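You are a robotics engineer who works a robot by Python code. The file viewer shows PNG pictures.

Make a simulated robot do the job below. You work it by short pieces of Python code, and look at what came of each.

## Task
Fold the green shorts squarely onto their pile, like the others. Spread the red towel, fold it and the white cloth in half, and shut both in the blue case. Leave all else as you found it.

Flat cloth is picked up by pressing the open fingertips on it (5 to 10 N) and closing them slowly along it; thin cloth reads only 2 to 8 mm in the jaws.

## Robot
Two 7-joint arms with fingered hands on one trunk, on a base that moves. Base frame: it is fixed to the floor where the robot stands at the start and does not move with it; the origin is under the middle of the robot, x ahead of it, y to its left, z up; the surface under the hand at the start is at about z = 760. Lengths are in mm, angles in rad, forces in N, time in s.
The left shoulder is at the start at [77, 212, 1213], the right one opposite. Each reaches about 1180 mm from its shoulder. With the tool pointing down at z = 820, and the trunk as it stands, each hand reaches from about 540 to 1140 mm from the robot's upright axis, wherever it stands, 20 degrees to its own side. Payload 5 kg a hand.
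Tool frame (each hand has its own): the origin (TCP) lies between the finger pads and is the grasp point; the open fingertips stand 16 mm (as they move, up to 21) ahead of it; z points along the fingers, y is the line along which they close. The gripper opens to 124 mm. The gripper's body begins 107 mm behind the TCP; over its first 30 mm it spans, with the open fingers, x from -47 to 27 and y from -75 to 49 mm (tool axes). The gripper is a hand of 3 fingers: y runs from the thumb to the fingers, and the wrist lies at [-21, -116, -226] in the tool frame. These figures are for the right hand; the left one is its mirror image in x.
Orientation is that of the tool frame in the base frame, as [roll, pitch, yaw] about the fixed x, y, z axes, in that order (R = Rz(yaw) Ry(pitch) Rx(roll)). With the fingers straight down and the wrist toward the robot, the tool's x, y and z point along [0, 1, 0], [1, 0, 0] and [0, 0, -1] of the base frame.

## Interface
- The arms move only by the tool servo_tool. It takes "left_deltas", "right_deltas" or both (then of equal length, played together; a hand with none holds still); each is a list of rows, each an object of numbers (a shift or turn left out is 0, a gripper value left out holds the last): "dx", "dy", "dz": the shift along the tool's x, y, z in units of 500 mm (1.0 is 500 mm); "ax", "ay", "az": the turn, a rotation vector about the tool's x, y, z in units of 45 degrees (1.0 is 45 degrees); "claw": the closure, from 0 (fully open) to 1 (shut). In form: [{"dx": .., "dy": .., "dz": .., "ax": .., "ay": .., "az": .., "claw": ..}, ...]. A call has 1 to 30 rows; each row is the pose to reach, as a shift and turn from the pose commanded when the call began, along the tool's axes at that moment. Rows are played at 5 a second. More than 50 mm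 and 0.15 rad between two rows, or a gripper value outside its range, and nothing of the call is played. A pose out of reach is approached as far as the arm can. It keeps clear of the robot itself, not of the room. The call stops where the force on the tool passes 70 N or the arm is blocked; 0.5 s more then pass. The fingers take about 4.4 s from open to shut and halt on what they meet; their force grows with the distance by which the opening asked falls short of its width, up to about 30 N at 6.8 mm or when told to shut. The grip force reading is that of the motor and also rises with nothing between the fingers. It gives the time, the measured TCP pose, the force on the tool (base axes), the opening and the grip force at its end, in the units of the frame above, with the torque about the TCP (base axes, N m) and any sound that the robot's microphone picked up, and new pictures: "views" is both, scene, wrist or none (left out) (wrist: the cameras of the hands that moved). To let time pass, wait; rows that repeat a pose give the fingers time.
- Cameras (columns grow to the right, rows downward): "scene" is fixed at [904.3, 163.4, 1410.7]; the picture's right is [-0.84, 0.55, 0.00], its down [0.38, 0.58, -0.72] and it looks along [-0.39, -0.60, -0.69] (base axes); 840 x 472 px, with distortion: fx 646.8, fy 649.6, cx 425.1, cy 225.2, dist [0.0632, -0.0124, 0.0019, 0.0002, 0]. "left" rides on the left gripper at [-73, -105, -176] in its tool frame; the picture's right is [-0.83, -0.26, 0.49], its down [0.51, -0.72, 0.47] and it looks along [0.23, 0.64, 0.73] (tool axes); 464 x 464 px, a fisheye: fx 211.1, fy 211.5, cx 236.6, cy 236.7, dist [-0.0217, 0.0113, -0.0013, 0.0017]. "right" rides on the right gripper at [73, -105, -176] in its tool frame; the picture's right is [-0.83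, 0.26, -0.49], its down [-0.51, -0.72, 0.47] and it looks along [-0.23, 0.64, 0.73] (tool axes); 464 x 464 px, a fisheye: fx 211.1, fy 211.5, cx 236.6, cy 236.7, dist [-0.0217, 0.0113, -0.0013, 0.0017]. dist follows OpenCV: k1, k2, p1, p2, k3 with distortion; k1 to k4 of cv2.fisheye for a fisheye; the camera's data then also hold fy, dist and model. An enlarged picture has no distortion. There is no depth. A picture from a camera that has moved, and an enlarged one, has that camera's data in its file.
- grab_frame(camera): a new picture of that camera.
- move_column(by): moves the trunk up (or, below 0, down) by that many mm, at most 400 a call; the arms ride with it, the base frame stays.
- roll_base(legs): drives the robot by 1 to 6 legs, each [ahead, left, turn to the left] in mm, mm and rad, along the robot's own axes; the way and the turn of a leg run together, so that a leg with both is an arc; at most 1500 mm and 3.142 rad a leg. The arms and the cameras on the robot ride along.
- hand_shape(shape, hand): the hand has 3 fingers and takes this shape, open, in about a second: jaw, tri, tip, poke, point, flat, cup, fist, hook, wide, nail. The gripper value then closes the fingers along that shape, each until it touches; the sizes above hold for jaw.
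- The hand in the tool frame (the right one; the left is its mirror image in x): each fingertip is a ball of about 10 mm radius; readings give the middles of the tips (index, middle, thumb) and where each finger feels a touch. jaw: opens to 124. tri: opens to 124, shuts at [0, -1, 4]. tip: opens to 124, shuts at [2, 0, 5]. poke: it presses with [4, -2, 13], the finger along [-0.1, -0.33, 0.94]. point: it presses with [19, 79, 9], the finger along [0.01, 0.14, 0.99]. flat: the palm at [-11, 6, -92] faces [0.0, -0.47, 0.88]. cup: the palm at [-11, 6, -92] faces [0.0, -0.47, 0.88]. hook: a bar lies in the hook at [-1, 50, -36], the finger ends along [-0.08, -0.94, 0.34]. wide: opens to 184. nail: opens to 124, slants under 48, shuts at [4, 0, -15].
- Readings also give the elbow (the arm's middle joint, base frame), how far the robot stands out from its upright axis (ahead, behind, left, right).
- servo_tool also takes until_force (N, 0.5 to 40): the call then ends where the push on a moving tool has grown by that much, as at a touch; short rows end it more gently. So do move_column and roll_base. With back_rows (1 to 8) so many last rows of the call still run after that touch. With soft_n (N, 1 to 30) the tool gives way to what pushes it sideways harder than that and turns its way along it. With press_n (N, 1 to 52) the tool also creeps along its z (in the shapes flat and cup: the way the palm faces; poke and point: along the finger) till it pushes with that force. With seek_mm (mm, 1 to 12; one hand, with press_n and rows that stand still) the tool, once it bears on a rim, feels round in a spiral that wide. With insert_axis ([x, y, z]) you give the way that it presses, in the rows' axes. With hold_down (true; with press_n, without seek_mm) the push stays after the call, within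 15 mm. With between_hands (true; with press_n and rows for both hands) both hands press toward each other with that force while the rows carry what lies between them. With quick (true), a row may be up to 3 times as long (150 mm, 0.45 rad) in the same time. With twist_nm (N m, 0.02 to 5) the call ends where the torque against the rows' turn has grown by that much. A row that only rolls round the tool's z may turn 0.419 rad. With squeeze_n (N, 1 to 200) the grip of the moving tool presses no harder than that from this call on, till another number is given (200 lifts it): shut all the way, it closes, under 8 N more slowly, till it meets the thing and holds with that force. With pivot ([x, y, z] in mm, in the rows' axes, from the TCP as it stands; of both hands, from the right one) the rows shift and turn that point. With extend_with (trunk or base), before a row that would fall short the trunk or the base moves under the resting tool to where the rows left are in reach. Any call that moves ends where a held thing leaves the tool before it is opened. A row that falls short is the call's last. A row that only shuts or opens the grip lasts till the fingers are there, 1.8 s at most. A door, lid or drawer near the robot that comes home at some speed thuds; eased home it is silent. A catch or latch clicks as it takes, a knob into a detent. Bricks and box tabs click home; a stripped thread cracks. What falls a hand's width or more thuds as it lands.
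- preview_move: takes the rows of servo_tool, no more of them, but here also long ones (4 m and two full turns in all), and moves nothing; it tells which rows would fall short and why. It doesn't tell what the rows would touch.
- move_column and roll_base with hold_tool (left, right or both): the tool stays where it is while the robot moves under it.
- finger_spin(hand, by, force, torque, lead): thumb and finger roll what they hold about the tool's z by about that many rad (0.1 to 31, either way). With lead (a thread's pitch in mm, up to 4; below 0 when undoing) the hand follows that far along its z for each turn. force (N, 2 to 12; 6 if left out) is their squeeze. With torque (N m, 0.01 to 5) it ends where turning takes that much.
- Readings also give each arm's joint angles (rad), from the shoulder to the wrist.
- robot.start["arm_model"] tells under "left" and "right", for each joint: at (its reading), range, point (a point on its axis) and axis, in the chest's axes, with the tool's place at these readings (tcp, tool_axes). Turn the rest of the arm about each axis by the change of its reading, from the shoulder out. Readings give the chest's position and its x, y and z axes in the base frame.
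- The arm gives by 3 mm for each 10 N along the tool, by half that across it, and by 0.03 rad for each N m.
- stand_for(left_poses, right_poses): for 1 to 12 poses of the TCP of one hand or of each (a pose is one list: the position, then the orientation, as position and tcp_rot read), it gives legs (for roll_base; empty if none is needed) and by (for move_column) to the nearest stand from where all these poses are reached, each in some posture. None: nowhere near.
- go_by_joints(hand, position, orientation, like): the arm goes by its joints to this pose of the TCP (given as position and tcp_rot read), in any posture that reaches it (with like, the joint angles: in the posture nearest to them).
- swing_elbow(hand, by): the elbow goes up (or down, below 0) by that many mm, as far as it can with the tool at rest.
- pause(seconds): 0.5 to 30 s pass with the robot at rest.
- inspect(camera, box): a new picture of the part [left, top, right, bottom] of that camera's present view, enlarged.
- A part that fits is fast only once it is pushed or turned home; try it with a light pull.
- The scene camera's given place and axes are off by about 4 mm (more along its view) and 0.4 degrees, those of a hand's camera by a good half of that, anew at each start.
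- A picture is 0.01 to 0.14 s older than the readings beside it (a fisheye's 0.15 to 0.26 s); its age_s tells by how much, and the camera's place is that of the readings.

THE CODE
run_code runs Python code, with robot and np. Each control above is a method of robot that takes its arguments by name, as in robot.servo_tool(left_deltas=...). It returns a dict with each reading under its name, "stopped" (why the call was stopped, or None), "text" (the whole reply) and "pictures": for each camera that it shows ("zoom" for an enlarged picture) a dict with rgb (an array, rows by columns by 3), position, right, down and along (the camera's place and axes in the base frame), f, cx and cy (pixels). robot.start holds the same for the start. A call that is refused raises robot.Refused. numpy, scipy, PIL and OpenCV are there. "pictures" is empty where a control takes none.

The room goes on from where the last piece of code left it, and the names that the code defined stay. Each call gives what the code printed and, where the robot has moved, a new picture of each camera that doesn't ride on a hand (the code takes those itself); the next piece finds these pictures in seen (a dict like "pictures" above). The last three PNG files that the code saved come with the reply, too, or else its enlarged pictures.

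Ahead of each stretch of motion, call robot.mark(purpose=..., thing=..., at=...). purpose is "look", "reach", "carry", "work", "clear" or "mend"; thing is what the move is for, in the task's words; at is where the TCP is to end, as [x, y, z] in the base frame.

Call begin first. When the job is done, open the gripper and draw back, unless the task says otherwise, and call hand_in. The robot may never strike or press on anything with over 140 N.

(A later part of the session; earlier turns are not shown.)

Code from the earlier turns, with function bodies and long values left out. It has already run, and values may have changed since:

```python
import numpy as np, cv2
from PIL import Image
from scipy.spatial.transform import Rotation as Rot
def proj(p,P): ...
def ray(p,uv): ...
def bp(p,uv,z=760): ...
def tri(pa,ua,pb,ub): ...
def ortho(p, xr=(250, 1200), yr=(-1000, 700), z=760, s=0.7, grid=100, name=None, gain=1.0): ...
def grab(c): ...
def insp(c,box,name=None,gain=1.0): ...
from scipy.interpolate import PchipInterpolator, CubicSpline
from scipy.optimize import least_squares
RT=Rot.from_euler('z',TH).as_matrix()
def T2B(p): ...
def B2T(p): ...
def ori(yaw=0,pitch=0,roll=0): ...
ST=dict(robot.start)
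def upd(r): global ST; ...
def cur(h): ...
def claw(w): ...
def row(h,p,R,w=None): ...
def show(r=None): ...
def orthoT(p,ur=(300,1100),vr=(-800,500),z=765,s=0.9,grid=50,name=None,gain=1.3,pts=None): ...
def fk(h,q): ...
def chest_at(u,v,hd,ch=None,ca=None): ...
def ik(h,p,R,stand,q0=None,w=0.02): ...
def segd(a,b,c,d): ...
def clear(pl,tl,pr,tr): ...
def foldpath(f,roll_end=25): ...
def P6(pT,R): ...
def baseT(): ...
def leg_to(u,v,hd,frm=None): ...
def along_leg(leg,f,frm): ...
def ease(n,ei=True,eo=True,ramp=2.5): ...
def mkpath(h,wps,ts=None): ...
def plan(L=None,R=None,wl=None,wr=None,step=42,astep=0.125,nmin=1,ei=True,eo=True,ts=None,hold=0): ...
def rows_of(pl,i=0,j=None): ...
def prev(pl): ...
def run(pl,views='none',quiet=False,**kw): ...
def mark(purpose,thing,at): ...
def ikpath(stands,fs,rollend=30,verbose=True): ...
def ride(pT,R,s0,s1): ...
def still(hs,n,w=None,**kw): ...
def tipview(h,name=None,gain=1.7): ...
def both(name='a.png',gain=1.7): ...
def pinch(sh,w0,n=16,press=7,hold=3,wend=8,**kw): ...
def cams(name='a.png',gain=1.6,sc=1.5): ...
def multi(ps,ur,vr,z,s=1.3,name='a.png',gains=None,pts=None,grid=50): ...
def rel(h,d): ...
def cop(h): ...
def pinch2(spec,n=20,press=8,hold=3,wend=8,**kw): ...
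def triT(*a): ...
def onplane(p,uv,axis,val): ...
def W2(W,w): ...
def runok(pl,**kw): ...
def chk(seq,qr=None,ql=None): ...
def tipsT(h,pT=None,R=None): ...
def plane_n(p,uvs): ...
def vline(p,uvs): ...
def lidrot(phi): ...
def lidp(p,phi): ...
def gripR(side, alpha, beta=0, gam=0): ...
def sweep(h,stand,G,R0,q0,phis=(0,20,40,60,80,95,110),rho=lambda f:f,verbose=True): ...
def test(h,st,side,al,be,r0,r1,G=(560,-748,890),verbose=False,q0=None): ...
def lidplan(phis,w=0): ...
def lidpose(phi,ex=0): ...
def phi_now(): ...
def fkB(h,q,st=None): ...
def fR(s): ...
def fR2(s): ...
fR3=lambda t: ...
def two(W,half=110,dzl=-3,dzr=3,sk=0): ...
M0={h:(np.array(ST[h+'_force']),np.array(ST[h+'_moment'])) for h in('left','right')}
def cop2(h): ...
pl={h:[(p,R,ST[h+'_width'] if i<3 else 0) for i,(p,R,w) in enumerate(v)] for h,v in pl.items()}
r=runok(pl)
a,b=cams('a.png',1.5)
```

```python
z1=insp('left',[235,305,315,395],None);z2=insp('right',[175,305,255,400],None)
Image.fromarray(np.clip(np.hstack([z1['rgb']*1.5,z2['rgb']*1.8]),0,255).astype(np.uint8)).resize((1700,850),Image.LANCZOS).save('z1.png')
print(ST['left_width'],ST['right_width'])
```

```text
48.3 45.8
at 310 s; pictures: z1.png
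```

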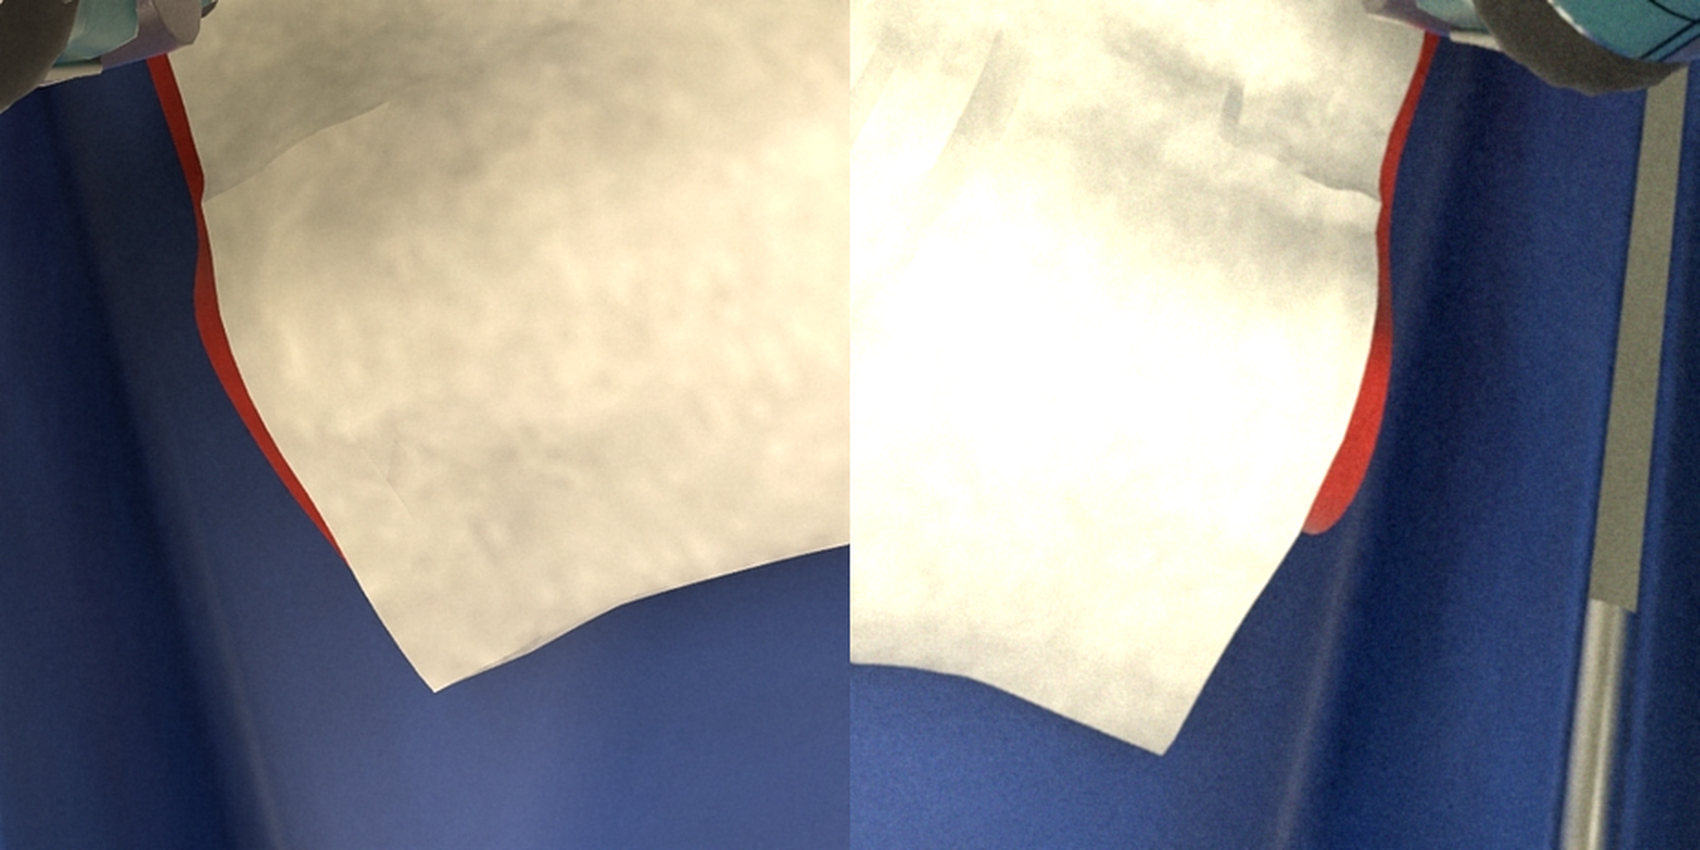

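```python
mark('mend','red towel',[672,-990,795])
pl=plan(L=[([628,-766,828],ori(-2,0)),([638,-766,790],ori(-2,0))],R=[([624,-990,835],ori(-2,0)),([632,-991,798],ori(-2,0))],wl=0,wr=0,step=16,ts=[.5,1])
r=runok(pl,quiet=True)
r=upd(robot.servo_tool(left_deltas=[{'dz':0.0}]*4,right_deltas=[{'dz':0.0}]*4,press_n=5));show(r)
s0=insp('scene',[190,0,410,100])
ff=ease(6)
r=upd(robot.servo_tool(left_deltas=[{'dy':float(10*f/500)} for f in ff],right_deltas=[{'dy':float(19*f/500)} for f in ff],press_n=5));show(r)
s=grab('scene');a,b=cams('a.png',1.5)
multi([a,b],(400,770),(-1070,-690),780,s=1.8,name='o.png',gains=[1.4,1.6],pts=tipsT('left')+tipsT('right'))
z3=insp('scene',[190,0,410,100])
Image.fromarray(np.clip(np.vstack([s0['rgb'],z3['rgb']])*1.5,0,255).astype(np.uint8)).save('z2.png')
```

```text
left T [ 638.1 -765.4  782. ] z [ 0.01  0.   -1.  ] y [ 1.   -0.03  0.01] F [0.1, -0.7, 1.0] w 0.0 g 30.3 q [ 1.31  0.17 -0.86  1.46  0.09 -1.64  1.14] el [ 383.4 -333.6  900.1]
right T [ 632.1 -990.6  791.4] z [ 0. -0. -1.] y [ 1.   -0.04  0.  ] F [0.4, -0.6, 1.9] w 0.0 g 30.0 q [ 1.5   0.6  -0.96  1.23  1.   -0.99  0.07] el [  73.2 -987.1 1006. ]
t 313.4 base T [-123.3 -388.6] -25.2 chest [ -70.5 -414.9 1224.8]
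  > left_mean force: [0.36, -0.17, 0.27]
  > right_mean force: [0.33, -0.44, 0.91]
  > left joints allow a turn about the tool's z of: [2.967, -1.222]
  > right joints allow a turn about the tool's z of: [1.222, -1.222]
left T [ 647.6 -765.8  779.5] z [ 0.01  0.   -1.  ] y [ 1.   -0.04  0.01] F [-0.6, -0.2, 3.9] w 0.0 g 30.0 q [ 1.31  0.17 -0.85  1.43  0.09 -1.61  1.14] el [ 384.5 -335.5  902.9]
right T [ 650.3 -990.8  790.4] z [ 0. -0. -1.] y [ 1.   -0.04  0.  ] F [-1.4, -0.3, 4.4] w 0.0 g 30.0 q [ 1.52  0.55 -0.96  1.15  1.   -0.98  0.04] el [  93.3 -975.8 1007.9]
t 315.1 base T [-123.3 -388.6] -25.2 chest [ -71.3 -414.7 1225. ]
  > left joints allow a turn about the tool's z of: [2.793, -0.873]
  > right joints allow a turn about the tool's z of: [1.222, -1.047]
at 315 s; pictures: scene, a.png, o.png, z2.png
```

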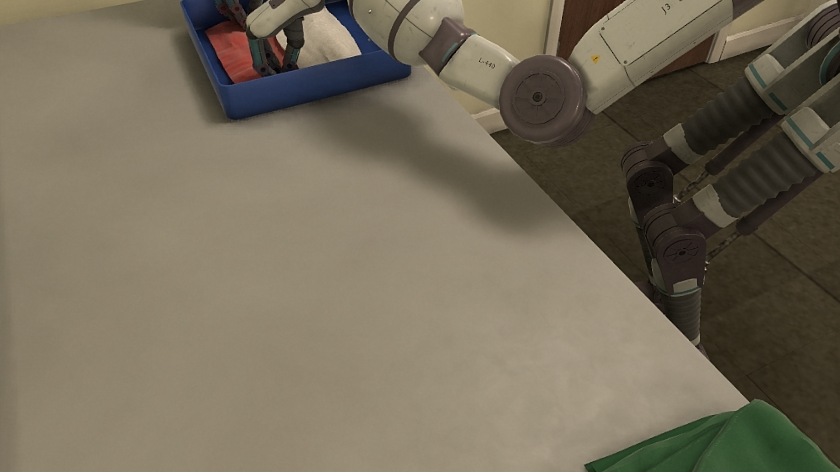

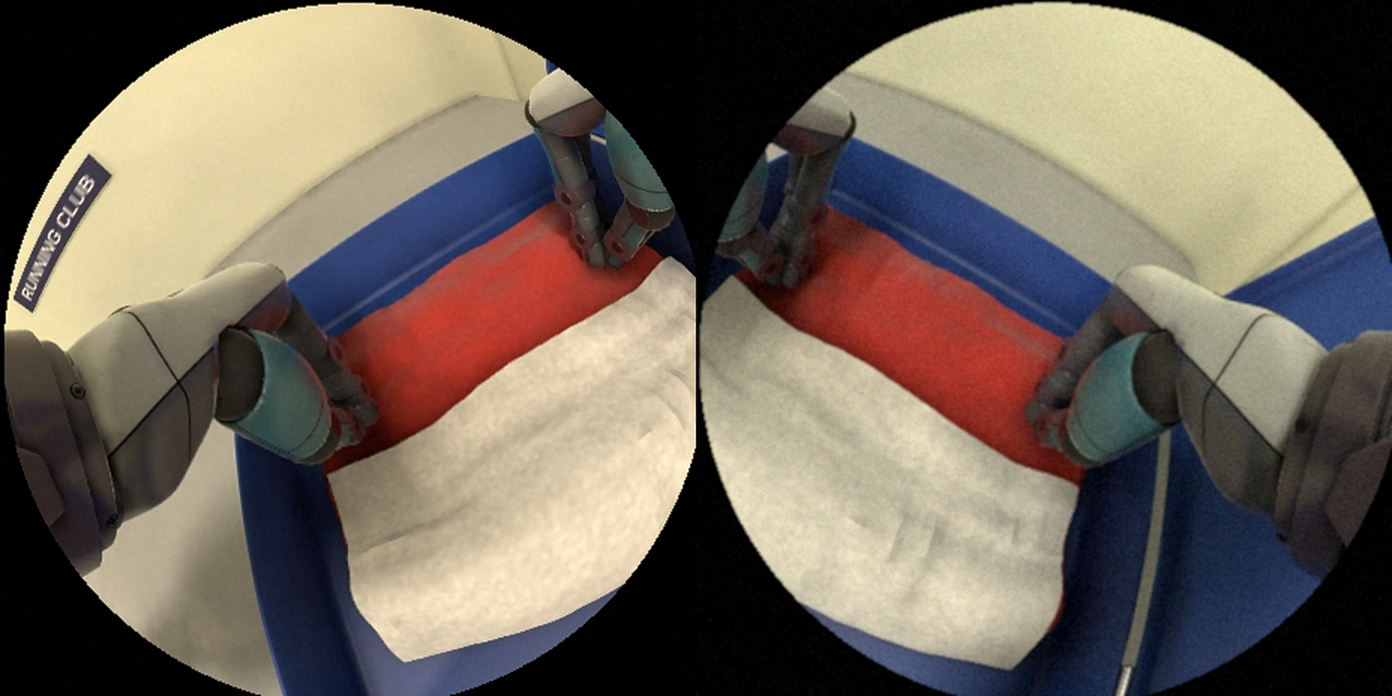

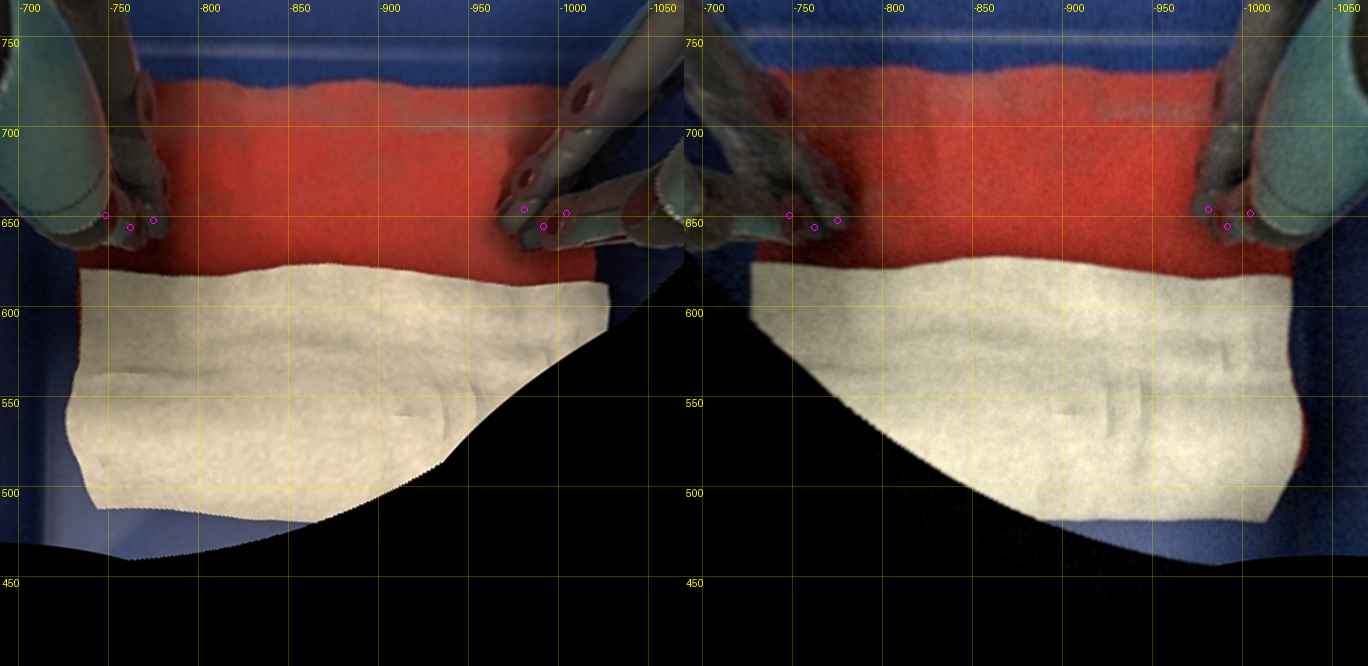

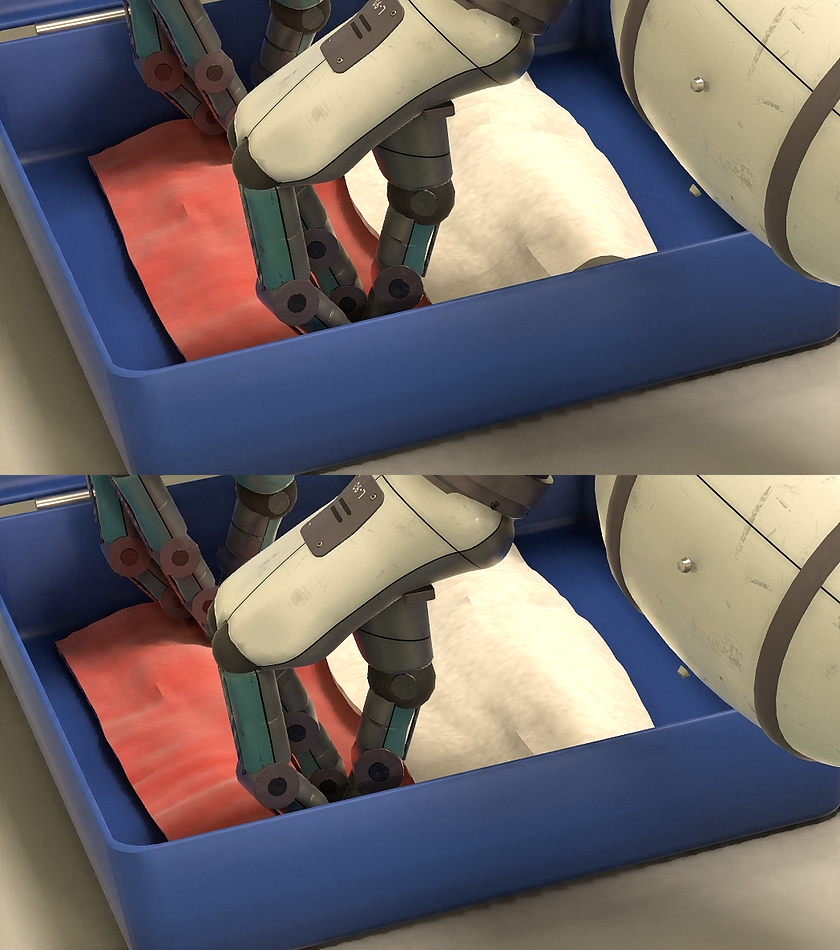

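```python
r=upd(robot.servo_tool(left_deltas=[{'dy':float(13*f/500)} for f in ff],right_deltas=[{'dy':float(21*f/500)} for f in ff],press_n=5));show(r)
s=grab('scene');a,b=cams('a.png',1.5)
multi([a,b],(400,770),(-1070,-690),780,s=1.8,name='o.png',gains=[1.4,1.6],pts=tipsT('left')+tipsT('right'))
z3=insp('scene',[190,0,410,100],'z2.png',1.5)
```

```text
left T [ 661.  -766.1  779.4] z [ 0.01  0.   -1.  ] y [ 1.   -0.04  0.01] F [-1.3, 0.2, 5.2] w 0.0 g 29.9 q [ 1.32  0.17 -0.85  1.4   0.09 -1.59  1.12] el [ 387.9 -339.3  907. ]
right T [ 670.9 -992.1  790.4] z [ 0. -0. -1.] y [ 1.   -0.04  0.  ] F [-1.1, 0.0, 4.6] w 0.0 g 30.3 q [ 1.54  0.5  -0.96  1.07  1.   -0.97  0.  ] el [ 114.8 -962.9 1012.9]
t 316.6 base T [-123.3 -388.6] -25.2 chest [ -71.3 -414.6 1225. ]
  > left joints allow a turn about the tool's z of: [2.618, -1.571]
  > right joints allow a turn about the tool's z of: [1.222, -0.873]
at 317 s; pictures: scene, a.png, o.png, z2.png
```

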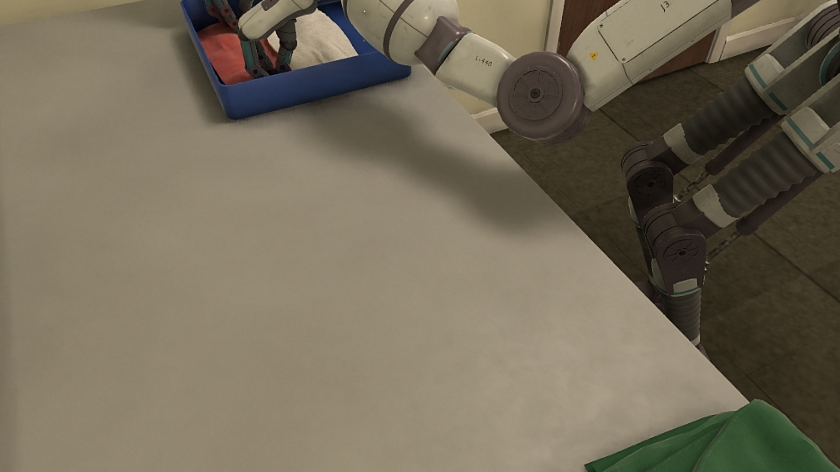

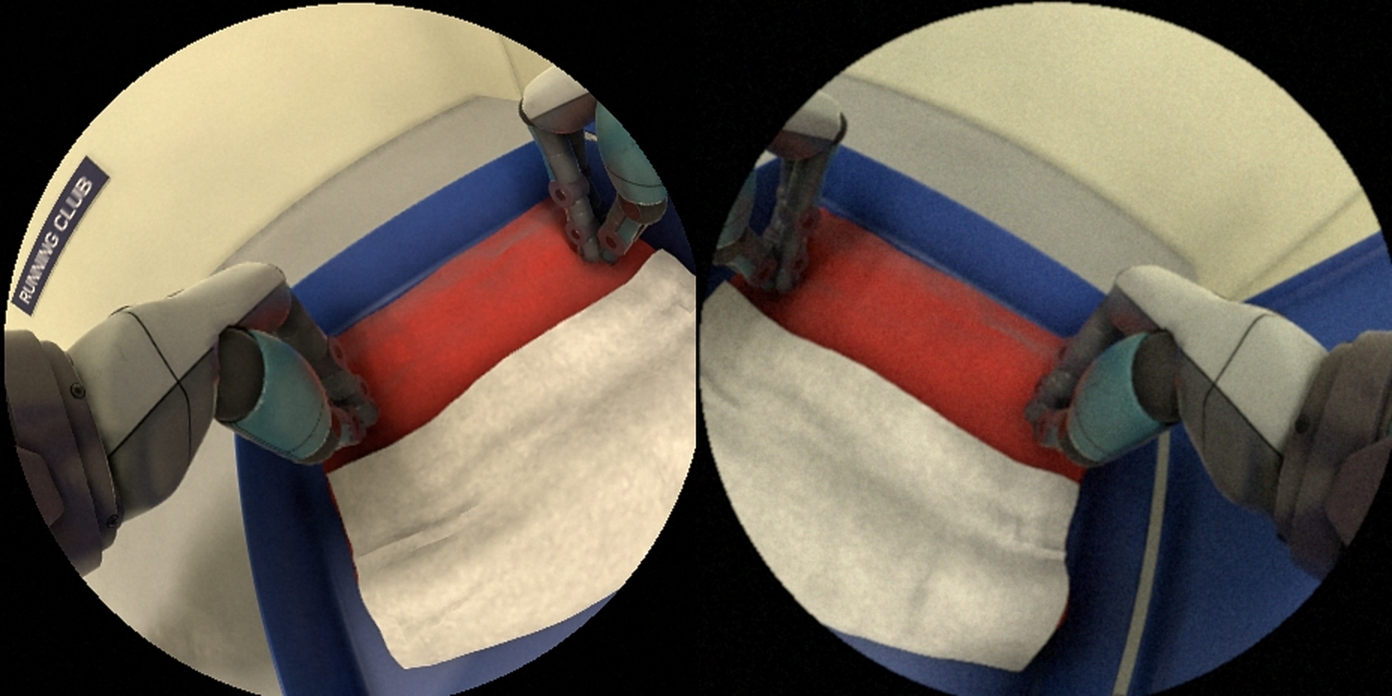

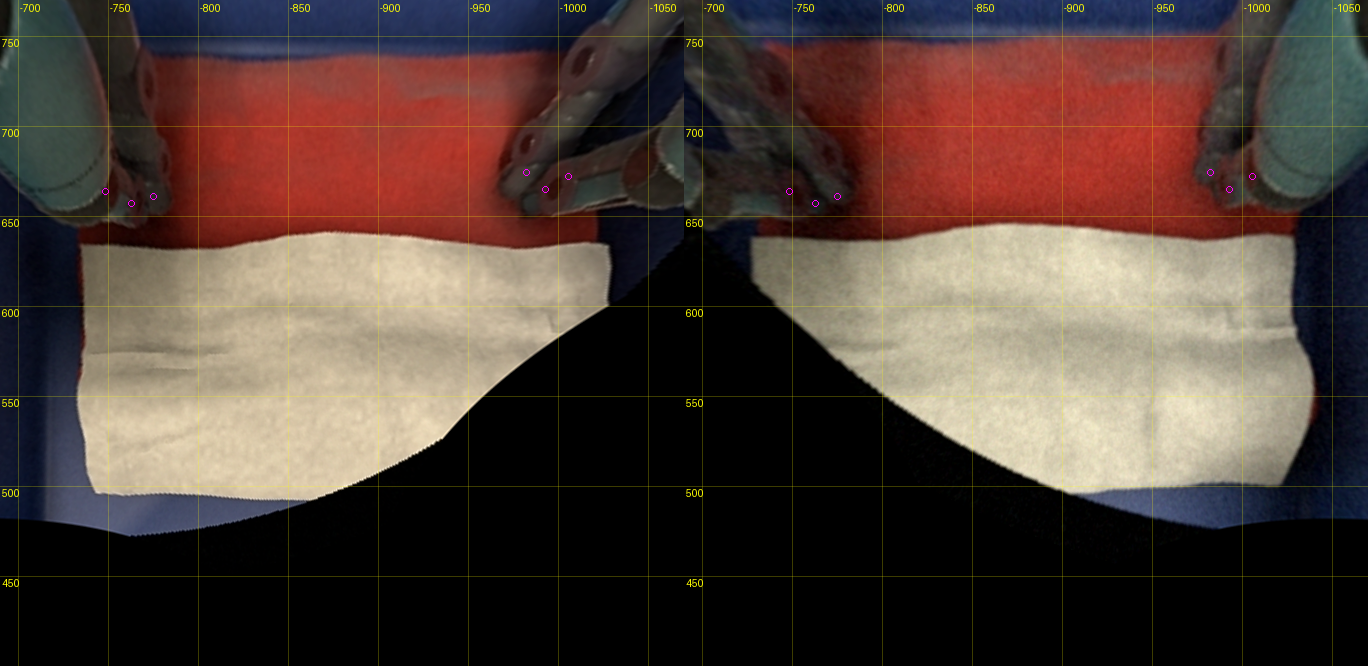

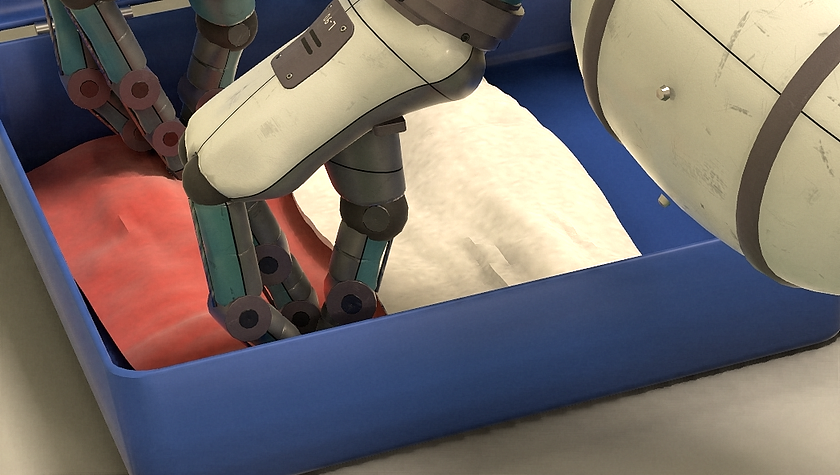

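```python
st=baseT();q0=np.array(ST['right_joint angles'])
keys=[([668,-990,860],ori(-2,2)),([600,-985,935],ori(-2,16))]
Q=[q0];q=q0
for p,R in keys:
    q,e,an,pts=ik('right',T2B(p),R,st,q);Q.append(q);print(np.round(q,2),e)
qm,e,an,pts=ik('right',T2B([440,-1010,985]),ori(2,55),st,[1.3,1.15,-1.0,1.75,1.2,-.1,.2]);print(np.round(qm,2),e,np.round(pts[3]),np.round(pts[5]))
qe,e,an,pts=ik('right',T2B([362,-1130,1100]),Rot.from_euler('z',-8,degrees=True).as_matrix()@RT@lidrot(100)@gripR(1,22,0),st,[1.15,1.35,-1.05,1.7,1.3,1.0,.5]);print(np.round(qe,2),e)
Rm=fkB('right',(Q[-1]+qe)/2);print(np.round(B2T(Rm[0])),np.round(Rm[1][:,2]@RT,2),np.round(Rm[1][:,1]@RT,2),np.round((Q[-1]+qe)/2,2))
for f in(.25,.5,.6,.75,.9):
    Rm=fkB('right',Q[-1]+f*(qe-Q[-1]));print(f,np.round(B2T(Rm[0])),np.round(Rm[1][:,2]@RT,2),np.round(Rm[1][:,1]@RT,2),np.round(B2T(Rm[2][5])))
```

```text
[ 1.59  0.56 -0.93  1.19  1.01 -1.04  0.06] 0.0
[ 1.44  0.78 -0.81  1.59  0.95 -0.92  0.22] 0.0
[ 1.25  1.34 -1.06  1.95  1.76  0.27 -0.46] 0.0 [ -240. -1074.  1120.] [  190. -1040.  1020.]
[ 1.2   1.35 -1.05  1.62  1.11  1.07  0.54] 0.0
[  557. -1072.   993.] [ 0.82  0.11 -0.56] [ 0.57 -0.14  0.81] [ 1.32  1.06 -0.93  1.6   1.03  0.07  0.38]
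0.25 [  598. -1030.   953.] [ 0.58  0.06 -0.81] [ 0.81 -0.09  0.58] [  372. -1053.  1067.]
0.5 [  557. -1072.   993.] [ 0.82  0.11 -0.56] [ 0.57 -0.14  0.81] [  306. -1102.  1023.]
0.6 [  530. -1087.  1012.] [ 0.88  0.13 -0.45] [ 0.46 -0.15  0.87] [  278. -1120.  1008.]
0.75 [  478. -1107.  1045.] [ 0.95  0.17 -0.26] [ 0.28 -0.16  0.94] [  232. -1146.   989.]
0.9 [  412. -1122.  1078.] [ 0.98  0.21 -0.06] [ 0.1  -0.17  0.98] [  184. -1169.   975.]
at 317 s; pictures: none, as the robot has not moved
```

```python
def ikpos(h,pT,qw,q0):
    def f(x):
        q=np.r_[x,qw];return np.r_[(B2T(fkB(h,q)[0])-pT)/100,0.02*(x-q0[:4])]
    def f2(x):
        q=np.r_[x,qw];return np.r_[(fkB(h,q)[0]-T2B(pT))/100,0.05*(x-np.array(q0[:4]))]
    s_=least_squares(f2,np.array(q0[:4]));return np.r_[s_.x,qw]
qv=ikpos('right',np.array([415,-1000,1000.]),[1.08,0.2,0.38],[1.2,1.25,-1.0,1.95]);print(np.round(qv,2))
qv2=ikpos('right',np.array([355,-1060,1070.]),[1.1,0.75,0.48],[1.2,1.35,-1.05,1.85]);print(np.round(qv2,2))
QQ=np.array([Q[0],Q[1],Q[2],qv,qv2,qe]);tt=[0,.1,.25,.66,.86,1]
spq=PchipInterpolator(tt,QQ,axis=0)
for s_ in np.linspace(0,1,16):
    p,R,pts=fkB('right',spq(s_));print(round(s_,2),np.round(B2T(p)),np.round(R[:,2]@RT,2),np.round(R[:,1]@RT,2),np.round(B2T(pts[5])),np.round(B2T(p+R@[-37,50,-60])))
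```

```text
[ 1.21  1.39 -0.98  1.95  1.08  0.2   0.38]
[ 1.18  1.49 -1.06  1.86  1.1   0.75  0.48]
0.0 [ 672. -990.  785.] [-0. -0. -1.] [ 1.   -0.04 -0.  ] [  556. -1007.  1011.] [  721. -1029.   845.]
0.07 [ 671. -991.  838.] [ 0.01 -0.   -1.  ] [ 1.   -0.03  0.01] [  552. -1008.  1062.] [  719. -1029.   899.]
0.13 [ 661. -987.  881.] [ 0.08  0.   -1.  ] [ 1.   -0.03  0.08] [  527. -1005.  1097.] [  705. -1026.   945.]
0.2 [ 629. -982.  921.] [ 0.21 -0.   -0.98] [ 0.98 -0.03  0.21] [ 468. -999. 1118.] [  664. -1021.   990.]
0.27 [ 591. -988.  935.] [ 0.29 -0.01 -0.96] [ 0.96 -0.03  0.29] [  415. -1003.  1117.] [  620. -1026.  1007.]
0.33 [ 557. -998.  935.] [ 0.36 -0.01 -0.93] [ 0.93 -0.03  0.36] [  368. -1014.  1104.] [  582. -1036.  1009.]
0.4 [  524. -1002.   938.] [ 0.44  0.01 -0.9 ] [ 0.9  -0.01  0.44] [  321. -1025.  1089.] [  543. -1040.  1013.]
0.47 [  492. -1000.   946.] [ 0.53  0.05 -0.84] [0.85 0.01 0.53] [  275. -1034.  1073.] [  504. -1039.  1022.]
0.53 [ 461. -997.  959.] [ 0.62  0.1  -0.77] [0.78 0.02 0.63] [  232. -1044.  1060.] [  466. -1039.  1034.]
0.6 [ 434. -996.  979.] [ 0.71  0.16 -0.69] [0.7  0.01 0.72] [  196. -1053.  1048.] [  431. -1042.  1052.]
0.67 [  413. -1001.  1002.] [ 0.78  0.2  -0.59] [ 0.6  -0.01  0.8 ] [  170. -1065.  1040.] [  402. -1050.  1073.]
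0.73 [  392. -1016.  1023.] [ 0.84  0.23 -0.49] [ 0.51 -0.05  0.86] [  147. -1083.  1030.] [  374. -1068.  1090.]
0.8 [  370. -1039.  1044.] [ 0.89  0.24 -0.38] [ 0.4  -0.08  0.91] [  126. -1106.  1020.] [  344. -1094.  1106.]
0.87 [  354. -1062.  1073.] [ 0.94  0.26 -0.24] [ 0.28 -0.1   0.96] [  116. -1128.  1014.] [  320. -1118.  1130.]
0.93 [  352. -1093.  1094.] [ 0.96  0.26 -0.09] [ 0.13 -0.13  0.98] [  125. -1156.   998.] [  310. -1151.  1142.]
1.0 [  362. -1130.  1100.] [0.97 0.24 0.07] [-0.02 -0.17  0.98] [  151. -1184.   968.] [  312. -1188.  1139.]
at 317 s; pictures: none, as the robot has not moved
```

```python
e0=cur('right')[0]-fkB('right',QQ[0])[0]
def retime(f,s0,s1):
    S=np.linspace(s0,s1,300);PP=[f(s) for s in S]
    dl=[max(np.linalg.norm(a[0]-b[0]),333*np.linalg.norm(Rot.from_matrix(a[1].T@b[1]).as_rotvec()))+1e-6 for a,b in zip(PP[:-1],PP[1:])]
    cl=np.r_[0,np.cumsum(dl)];cl/=cl[-1]
    return lambda t:f(np.interp(t,cl,S))
def fRq(s):
    p,R,_=fkB('right',spq(np.clip(s,0,1)));return p+e0*(1-s),R
fLq=mkpath('left',[([659,-764,860],ori(-2,2)),([630,-715,925],ori(-8,12)),([585,-635,945],ori(-15,20))])
pl=plan(L=fLq,R=retime(fRq,0,.55),wl=40,wr=44,step=40)
pl={h:[(p,R,0 if i<2 else w) for i,(p,R,w) in enumerate(v)] for h,v in pl.items()}
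mark('clear','red towel and white cloth',B2T(fRq(.55)[0]))
r=runok(pl)
s=grab('scene');a,b=cams('a.png',1.5)
multi([s,a,b],(400,770),(-1070,-690),776,s=1.45,name='o.png',gains=[1.5,1.5,1.7])
z3=insp('scene',[190,0,410,100],'z2.png',1.4)
```

```text
left T [ 586.3 -634.7  942. ] z [ 0.32 -0.09 -0.94] y [ 0.91 -0.24  0.34] F [0.3, 0.0, -0.1] w 39.7 g 0.1 q [ 1.24  0.51 -0.83  2.12  0.05 -1.69  1.02] el [ 403.  -172.5  911. ]
right T [ 454.1 -998.   962.7] z [ 0.65  0.12 -0.75] y [0.76 0.02 0.65] F [0.7, 0.9, -1.0] w 42.0 g 0.1 q [ 1.06  1.21 -0.7   1.91  1.2  -0.21  0.12] el [ -219.9 -1064.8  1067. ]
t 319.2 base T [-123.2 -388.4] -25.2 chest [ -69.7 -415.5 1224.2]
  > left joints allow a turn about the tool's z of: [4.538, -0.524]
  > right joints allow a turn about the tool's z of: [0.0, 0.0]
at 319 s; pictures: scene, a.png, o.png, z2.png
```

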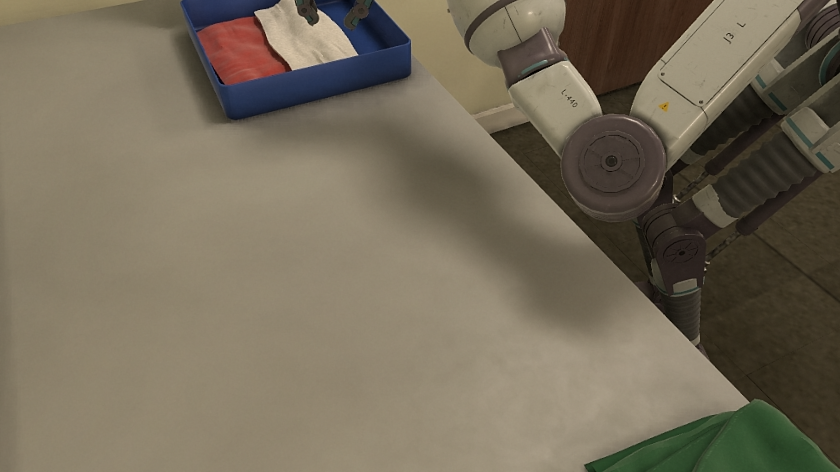

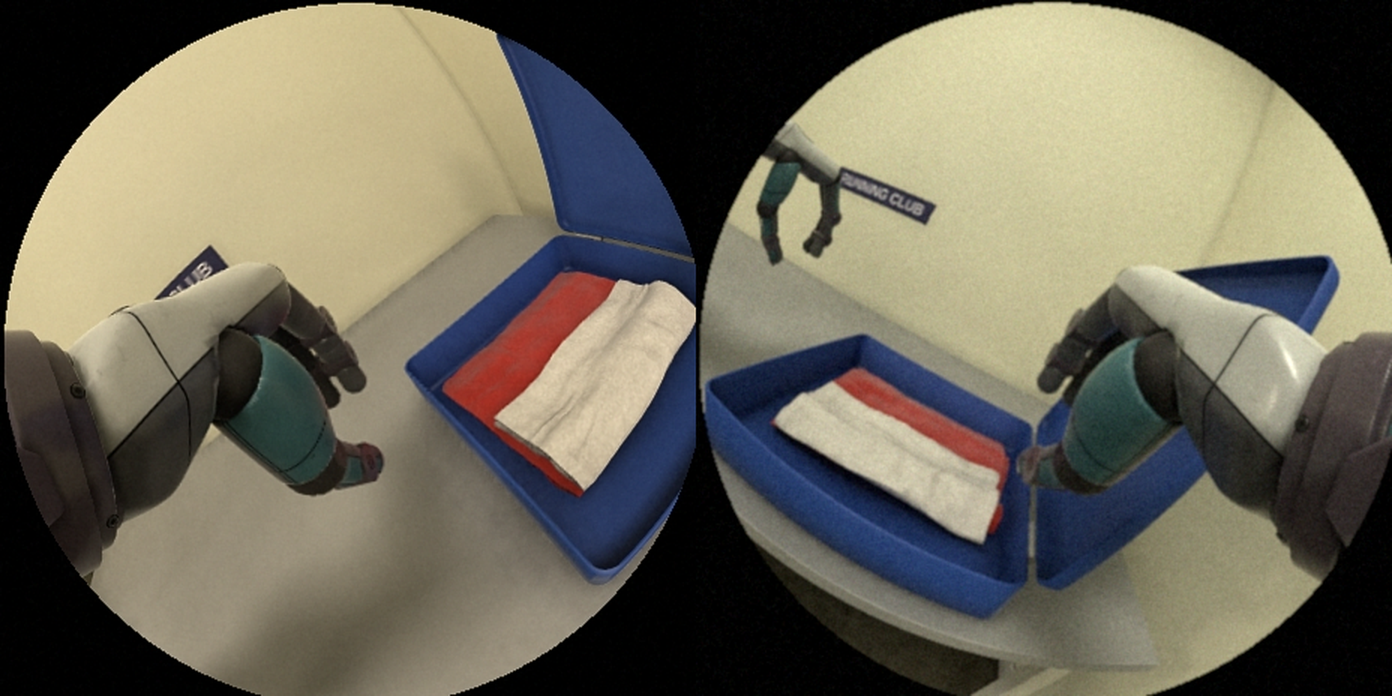

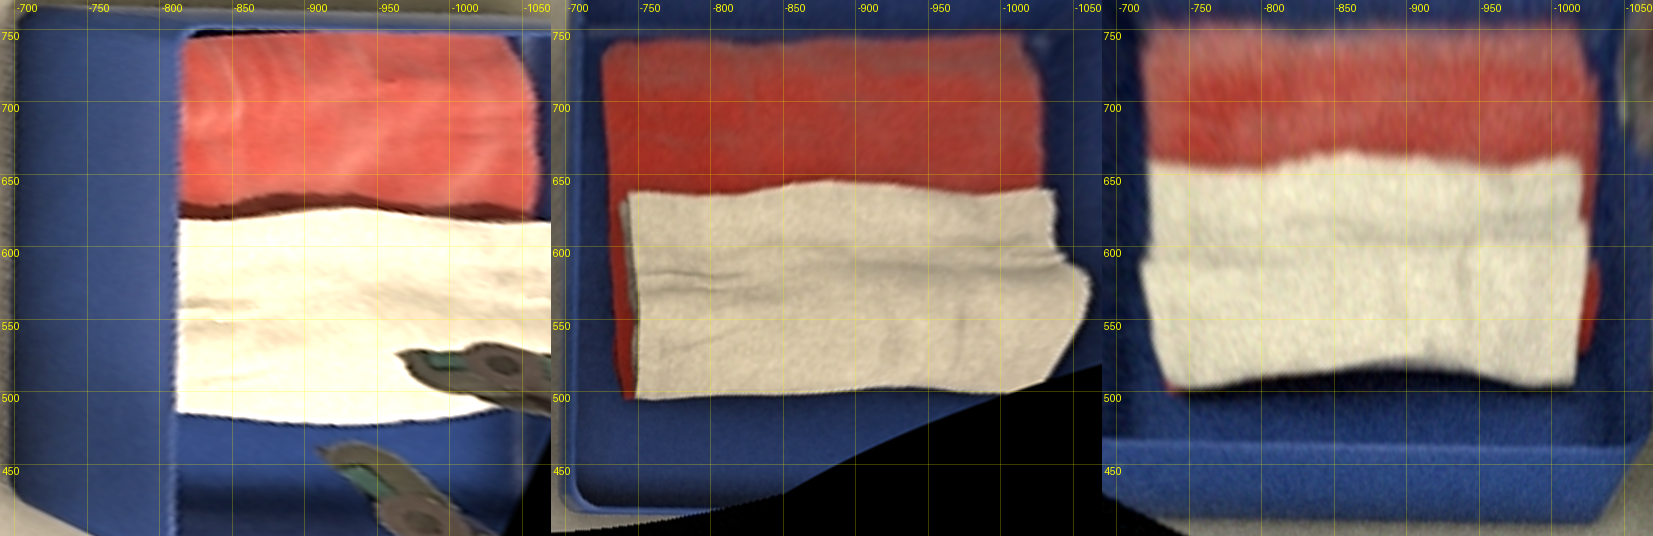

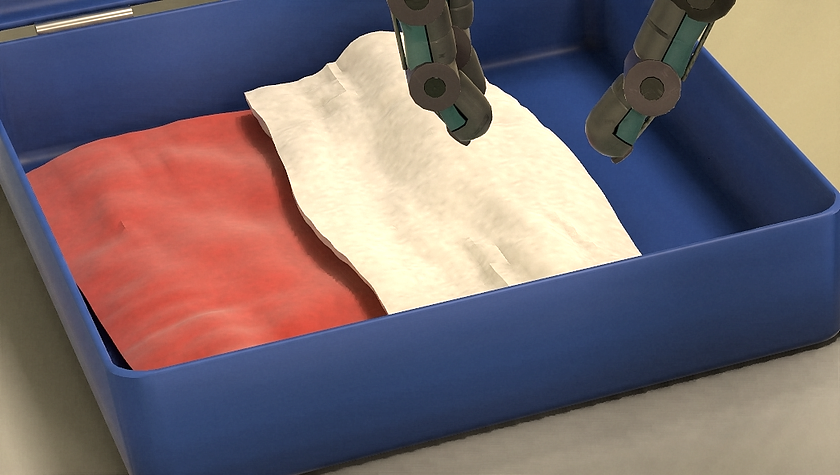

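```python
z1=insp('right',[160,305,225,375],None);z2=insp('right',[45,255,215,375],None)
Image.fromarray(np.clip(np.hstack([z1['rgb']*2.2,z2['rgb']*2.2]),0,255).astype(np.uint8)).resize((1700,850),Image.LANCZOS).save('z1.png')
z3=insp('left',[285,240,400,340],None)
Image.fromarray(np.clip(z3['rgb']*1.6,0,255).astype(np.uint8)).resize((850,850),Image.LANCZOS).save('z2.png')
print(B2T(z1['position']))
```

```text
[ 254.6 -948.1 1031.5]
at 319 s; pictures: z1.png, z2.png
```

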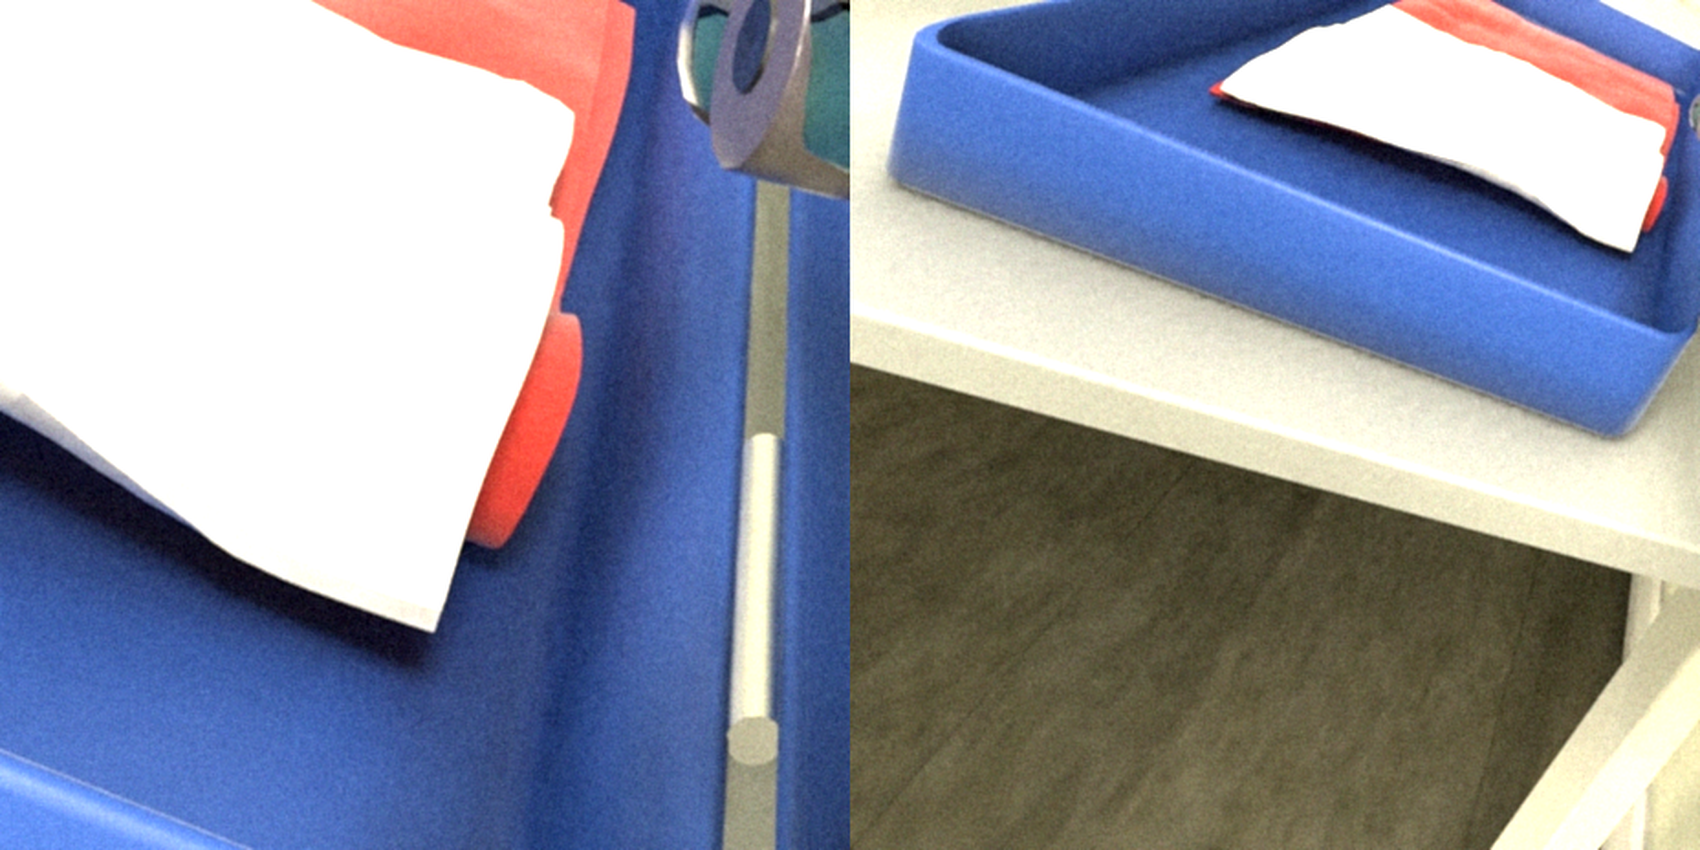

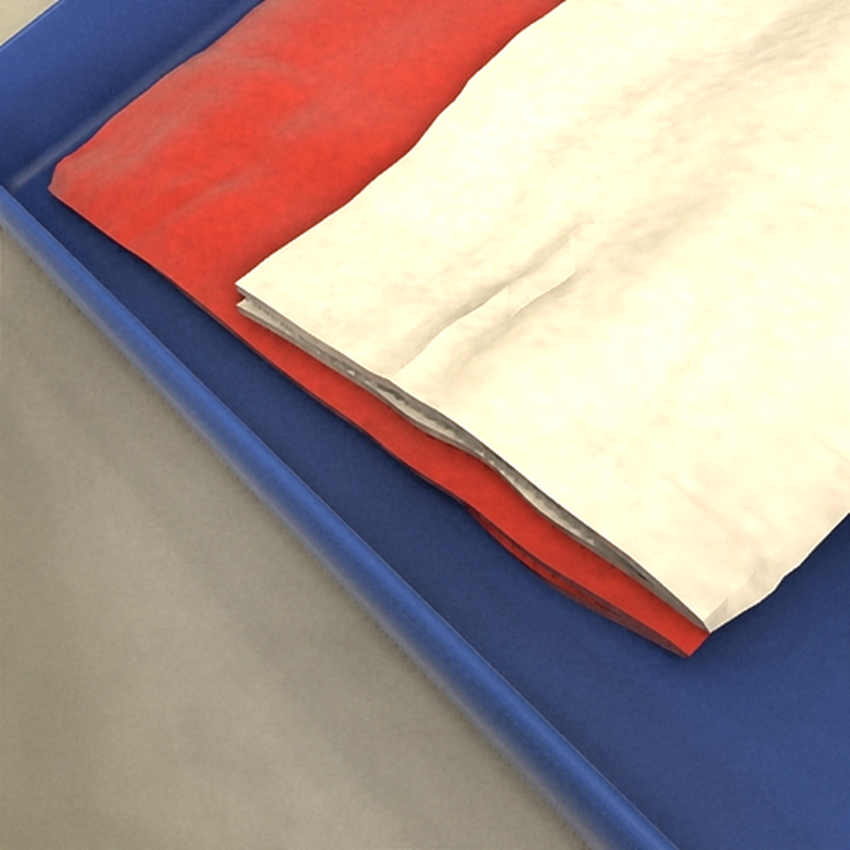

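```python
k=464/850
for v in(-1024,-1030):
    print(v,onplane(z1,np.array([[575,318],[580,365],[545,460],[497,545],[560,300],[605,130],[630,20]])*k,1,v))
print(onplane(z1,np.array([[497,547]])*k,2,768),onplane(z1,np.array([[435,630]])*k,2,772))
print('white right edge',onplane(z1,np.array([[435,630],[480,490],[550,320],[563,230],[573,115]])*k,1,-1016))
z4=insp('right',[182,325,210,365],None)
Image.fromarray(np.clip(z4['rgb']*1.7,0,255).astype(np.uint8)).resize((850,850),Image.LANCZOS).save('z1.png')
z5=insp('scene',[245,0,320,45],'z2.png',1.3)
```

```text
-1024 [[  558.1 -1024.    798.9]
 [  537.3 -1024.    806.4]
 [  525.8 -1024.    795.7]
 [  525.2 -1024.    776.7]
 [  576.7 -1024.    787. ]
 [  621.8 -1024.    797.3]
 [  662.  -1024.    802.1]]
-1030 [[  582.1 -1030.    780.5]
 [  559.7 -1030.    788.7]
 [  547.2 -1030.    777. ]
 [  546.5 -1030.    756.5]
 [  602.2 -1030.    767.7]
 [  650.8 -1030.    778.8]
 [  694.2 -1030.    784. ]]
[[  534.  -1026.7   768. ]] [[  509.2 -1017.6   772. ]]
white right edge [[  503.5 -1016.    777.8]
 [  524.  -1016.    786.6]
 [  541.8 -1016.    808.9]
 [  570.7 -1016.    806.1]
 [  623.3 -1016.    796.4]]
at 319 s; pictures: z1.png, z2.png
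```

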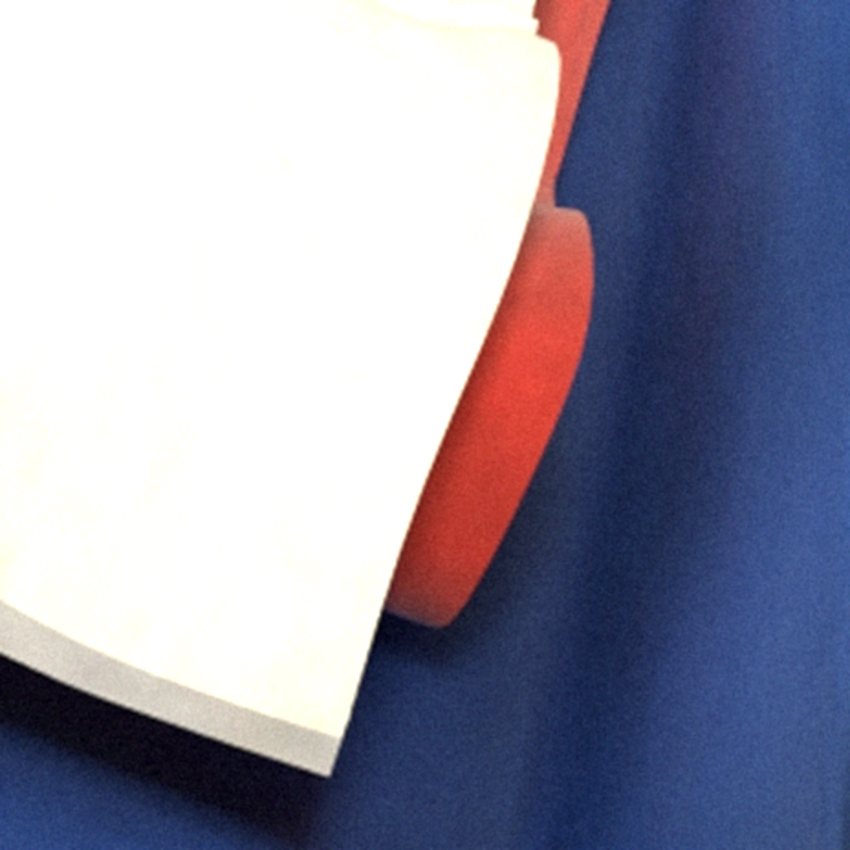

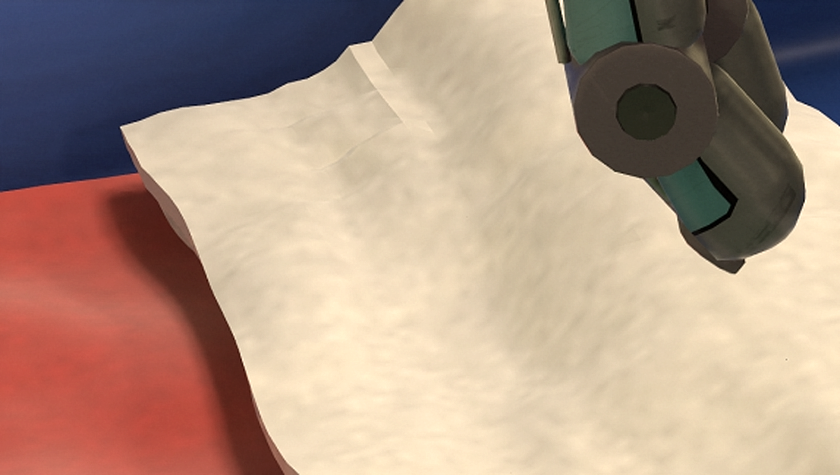

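```python
mark('mend','red towel',[538,-988,798])
pl=plan(R=[([510,-992,895],ori(-1,20)),([536,-989,842],ori(-2,6)),([545,-988,823],ori(-2,4)),([556,-988,810],ori(-2,4)),([566,-988,799],ori(-2,4))],wr=0,step=22,astep=0.1,ts=[.3,.56,.7,.85,1])
print(len(pl['right']))
r=runok(pl,quiet=True)
r=upd(robot.servo_tool(right_deltas=[{'dz':0.0}]*4,press_n=5.5));show(r)
s=grab('scene');a,b=cams('a.png',1.5)
z3=insp('scene',[190,0,410,100],'z2.png',1.4)
multi([a,b],(400,770),(-1070,-690),780,s=1.8,name='o.png',gains=[1.4,1.6],pts=tipsT('right'))
```

```text
16
left T [ 585.9 -634.9  942.1] z [ 0.32 -0.09 -0.94] y [ 0.91 -0.24  0.33] F [0.2, -0.3, -0.4] w 39.7 g 0.1 q [ 1.24  0.51 -0.83  2.12  0.05 -1.69  1.03] el [ 403.1 -173.5  910.9]
right T [ 565.5 -987.4  799.3] z [ 0.07 -0.   -1.  ] y [ 1.   -0.03  0.07] F [-1.3, -0.2, 4.6] w 0.0 g 30.1 q [ 1.37  0.75 -0.88  1.49  0.95 -0.96  0.16] el [   -8.  -1015.4   990.9]
t 323.8 base T [-123.3 -388.5] -25.2 chest [ -70.6 -414.7 1224.8]
  > left_mean force: [0.24, -0.16, -0.22]
  > right_mean force: [-1.07, -0.3, 4.12]
  > right joints allow a turn about the tool's z of: [1.92, -2.269]
at 324 s; pictures: scene, a.png, z2.png, o.png
```

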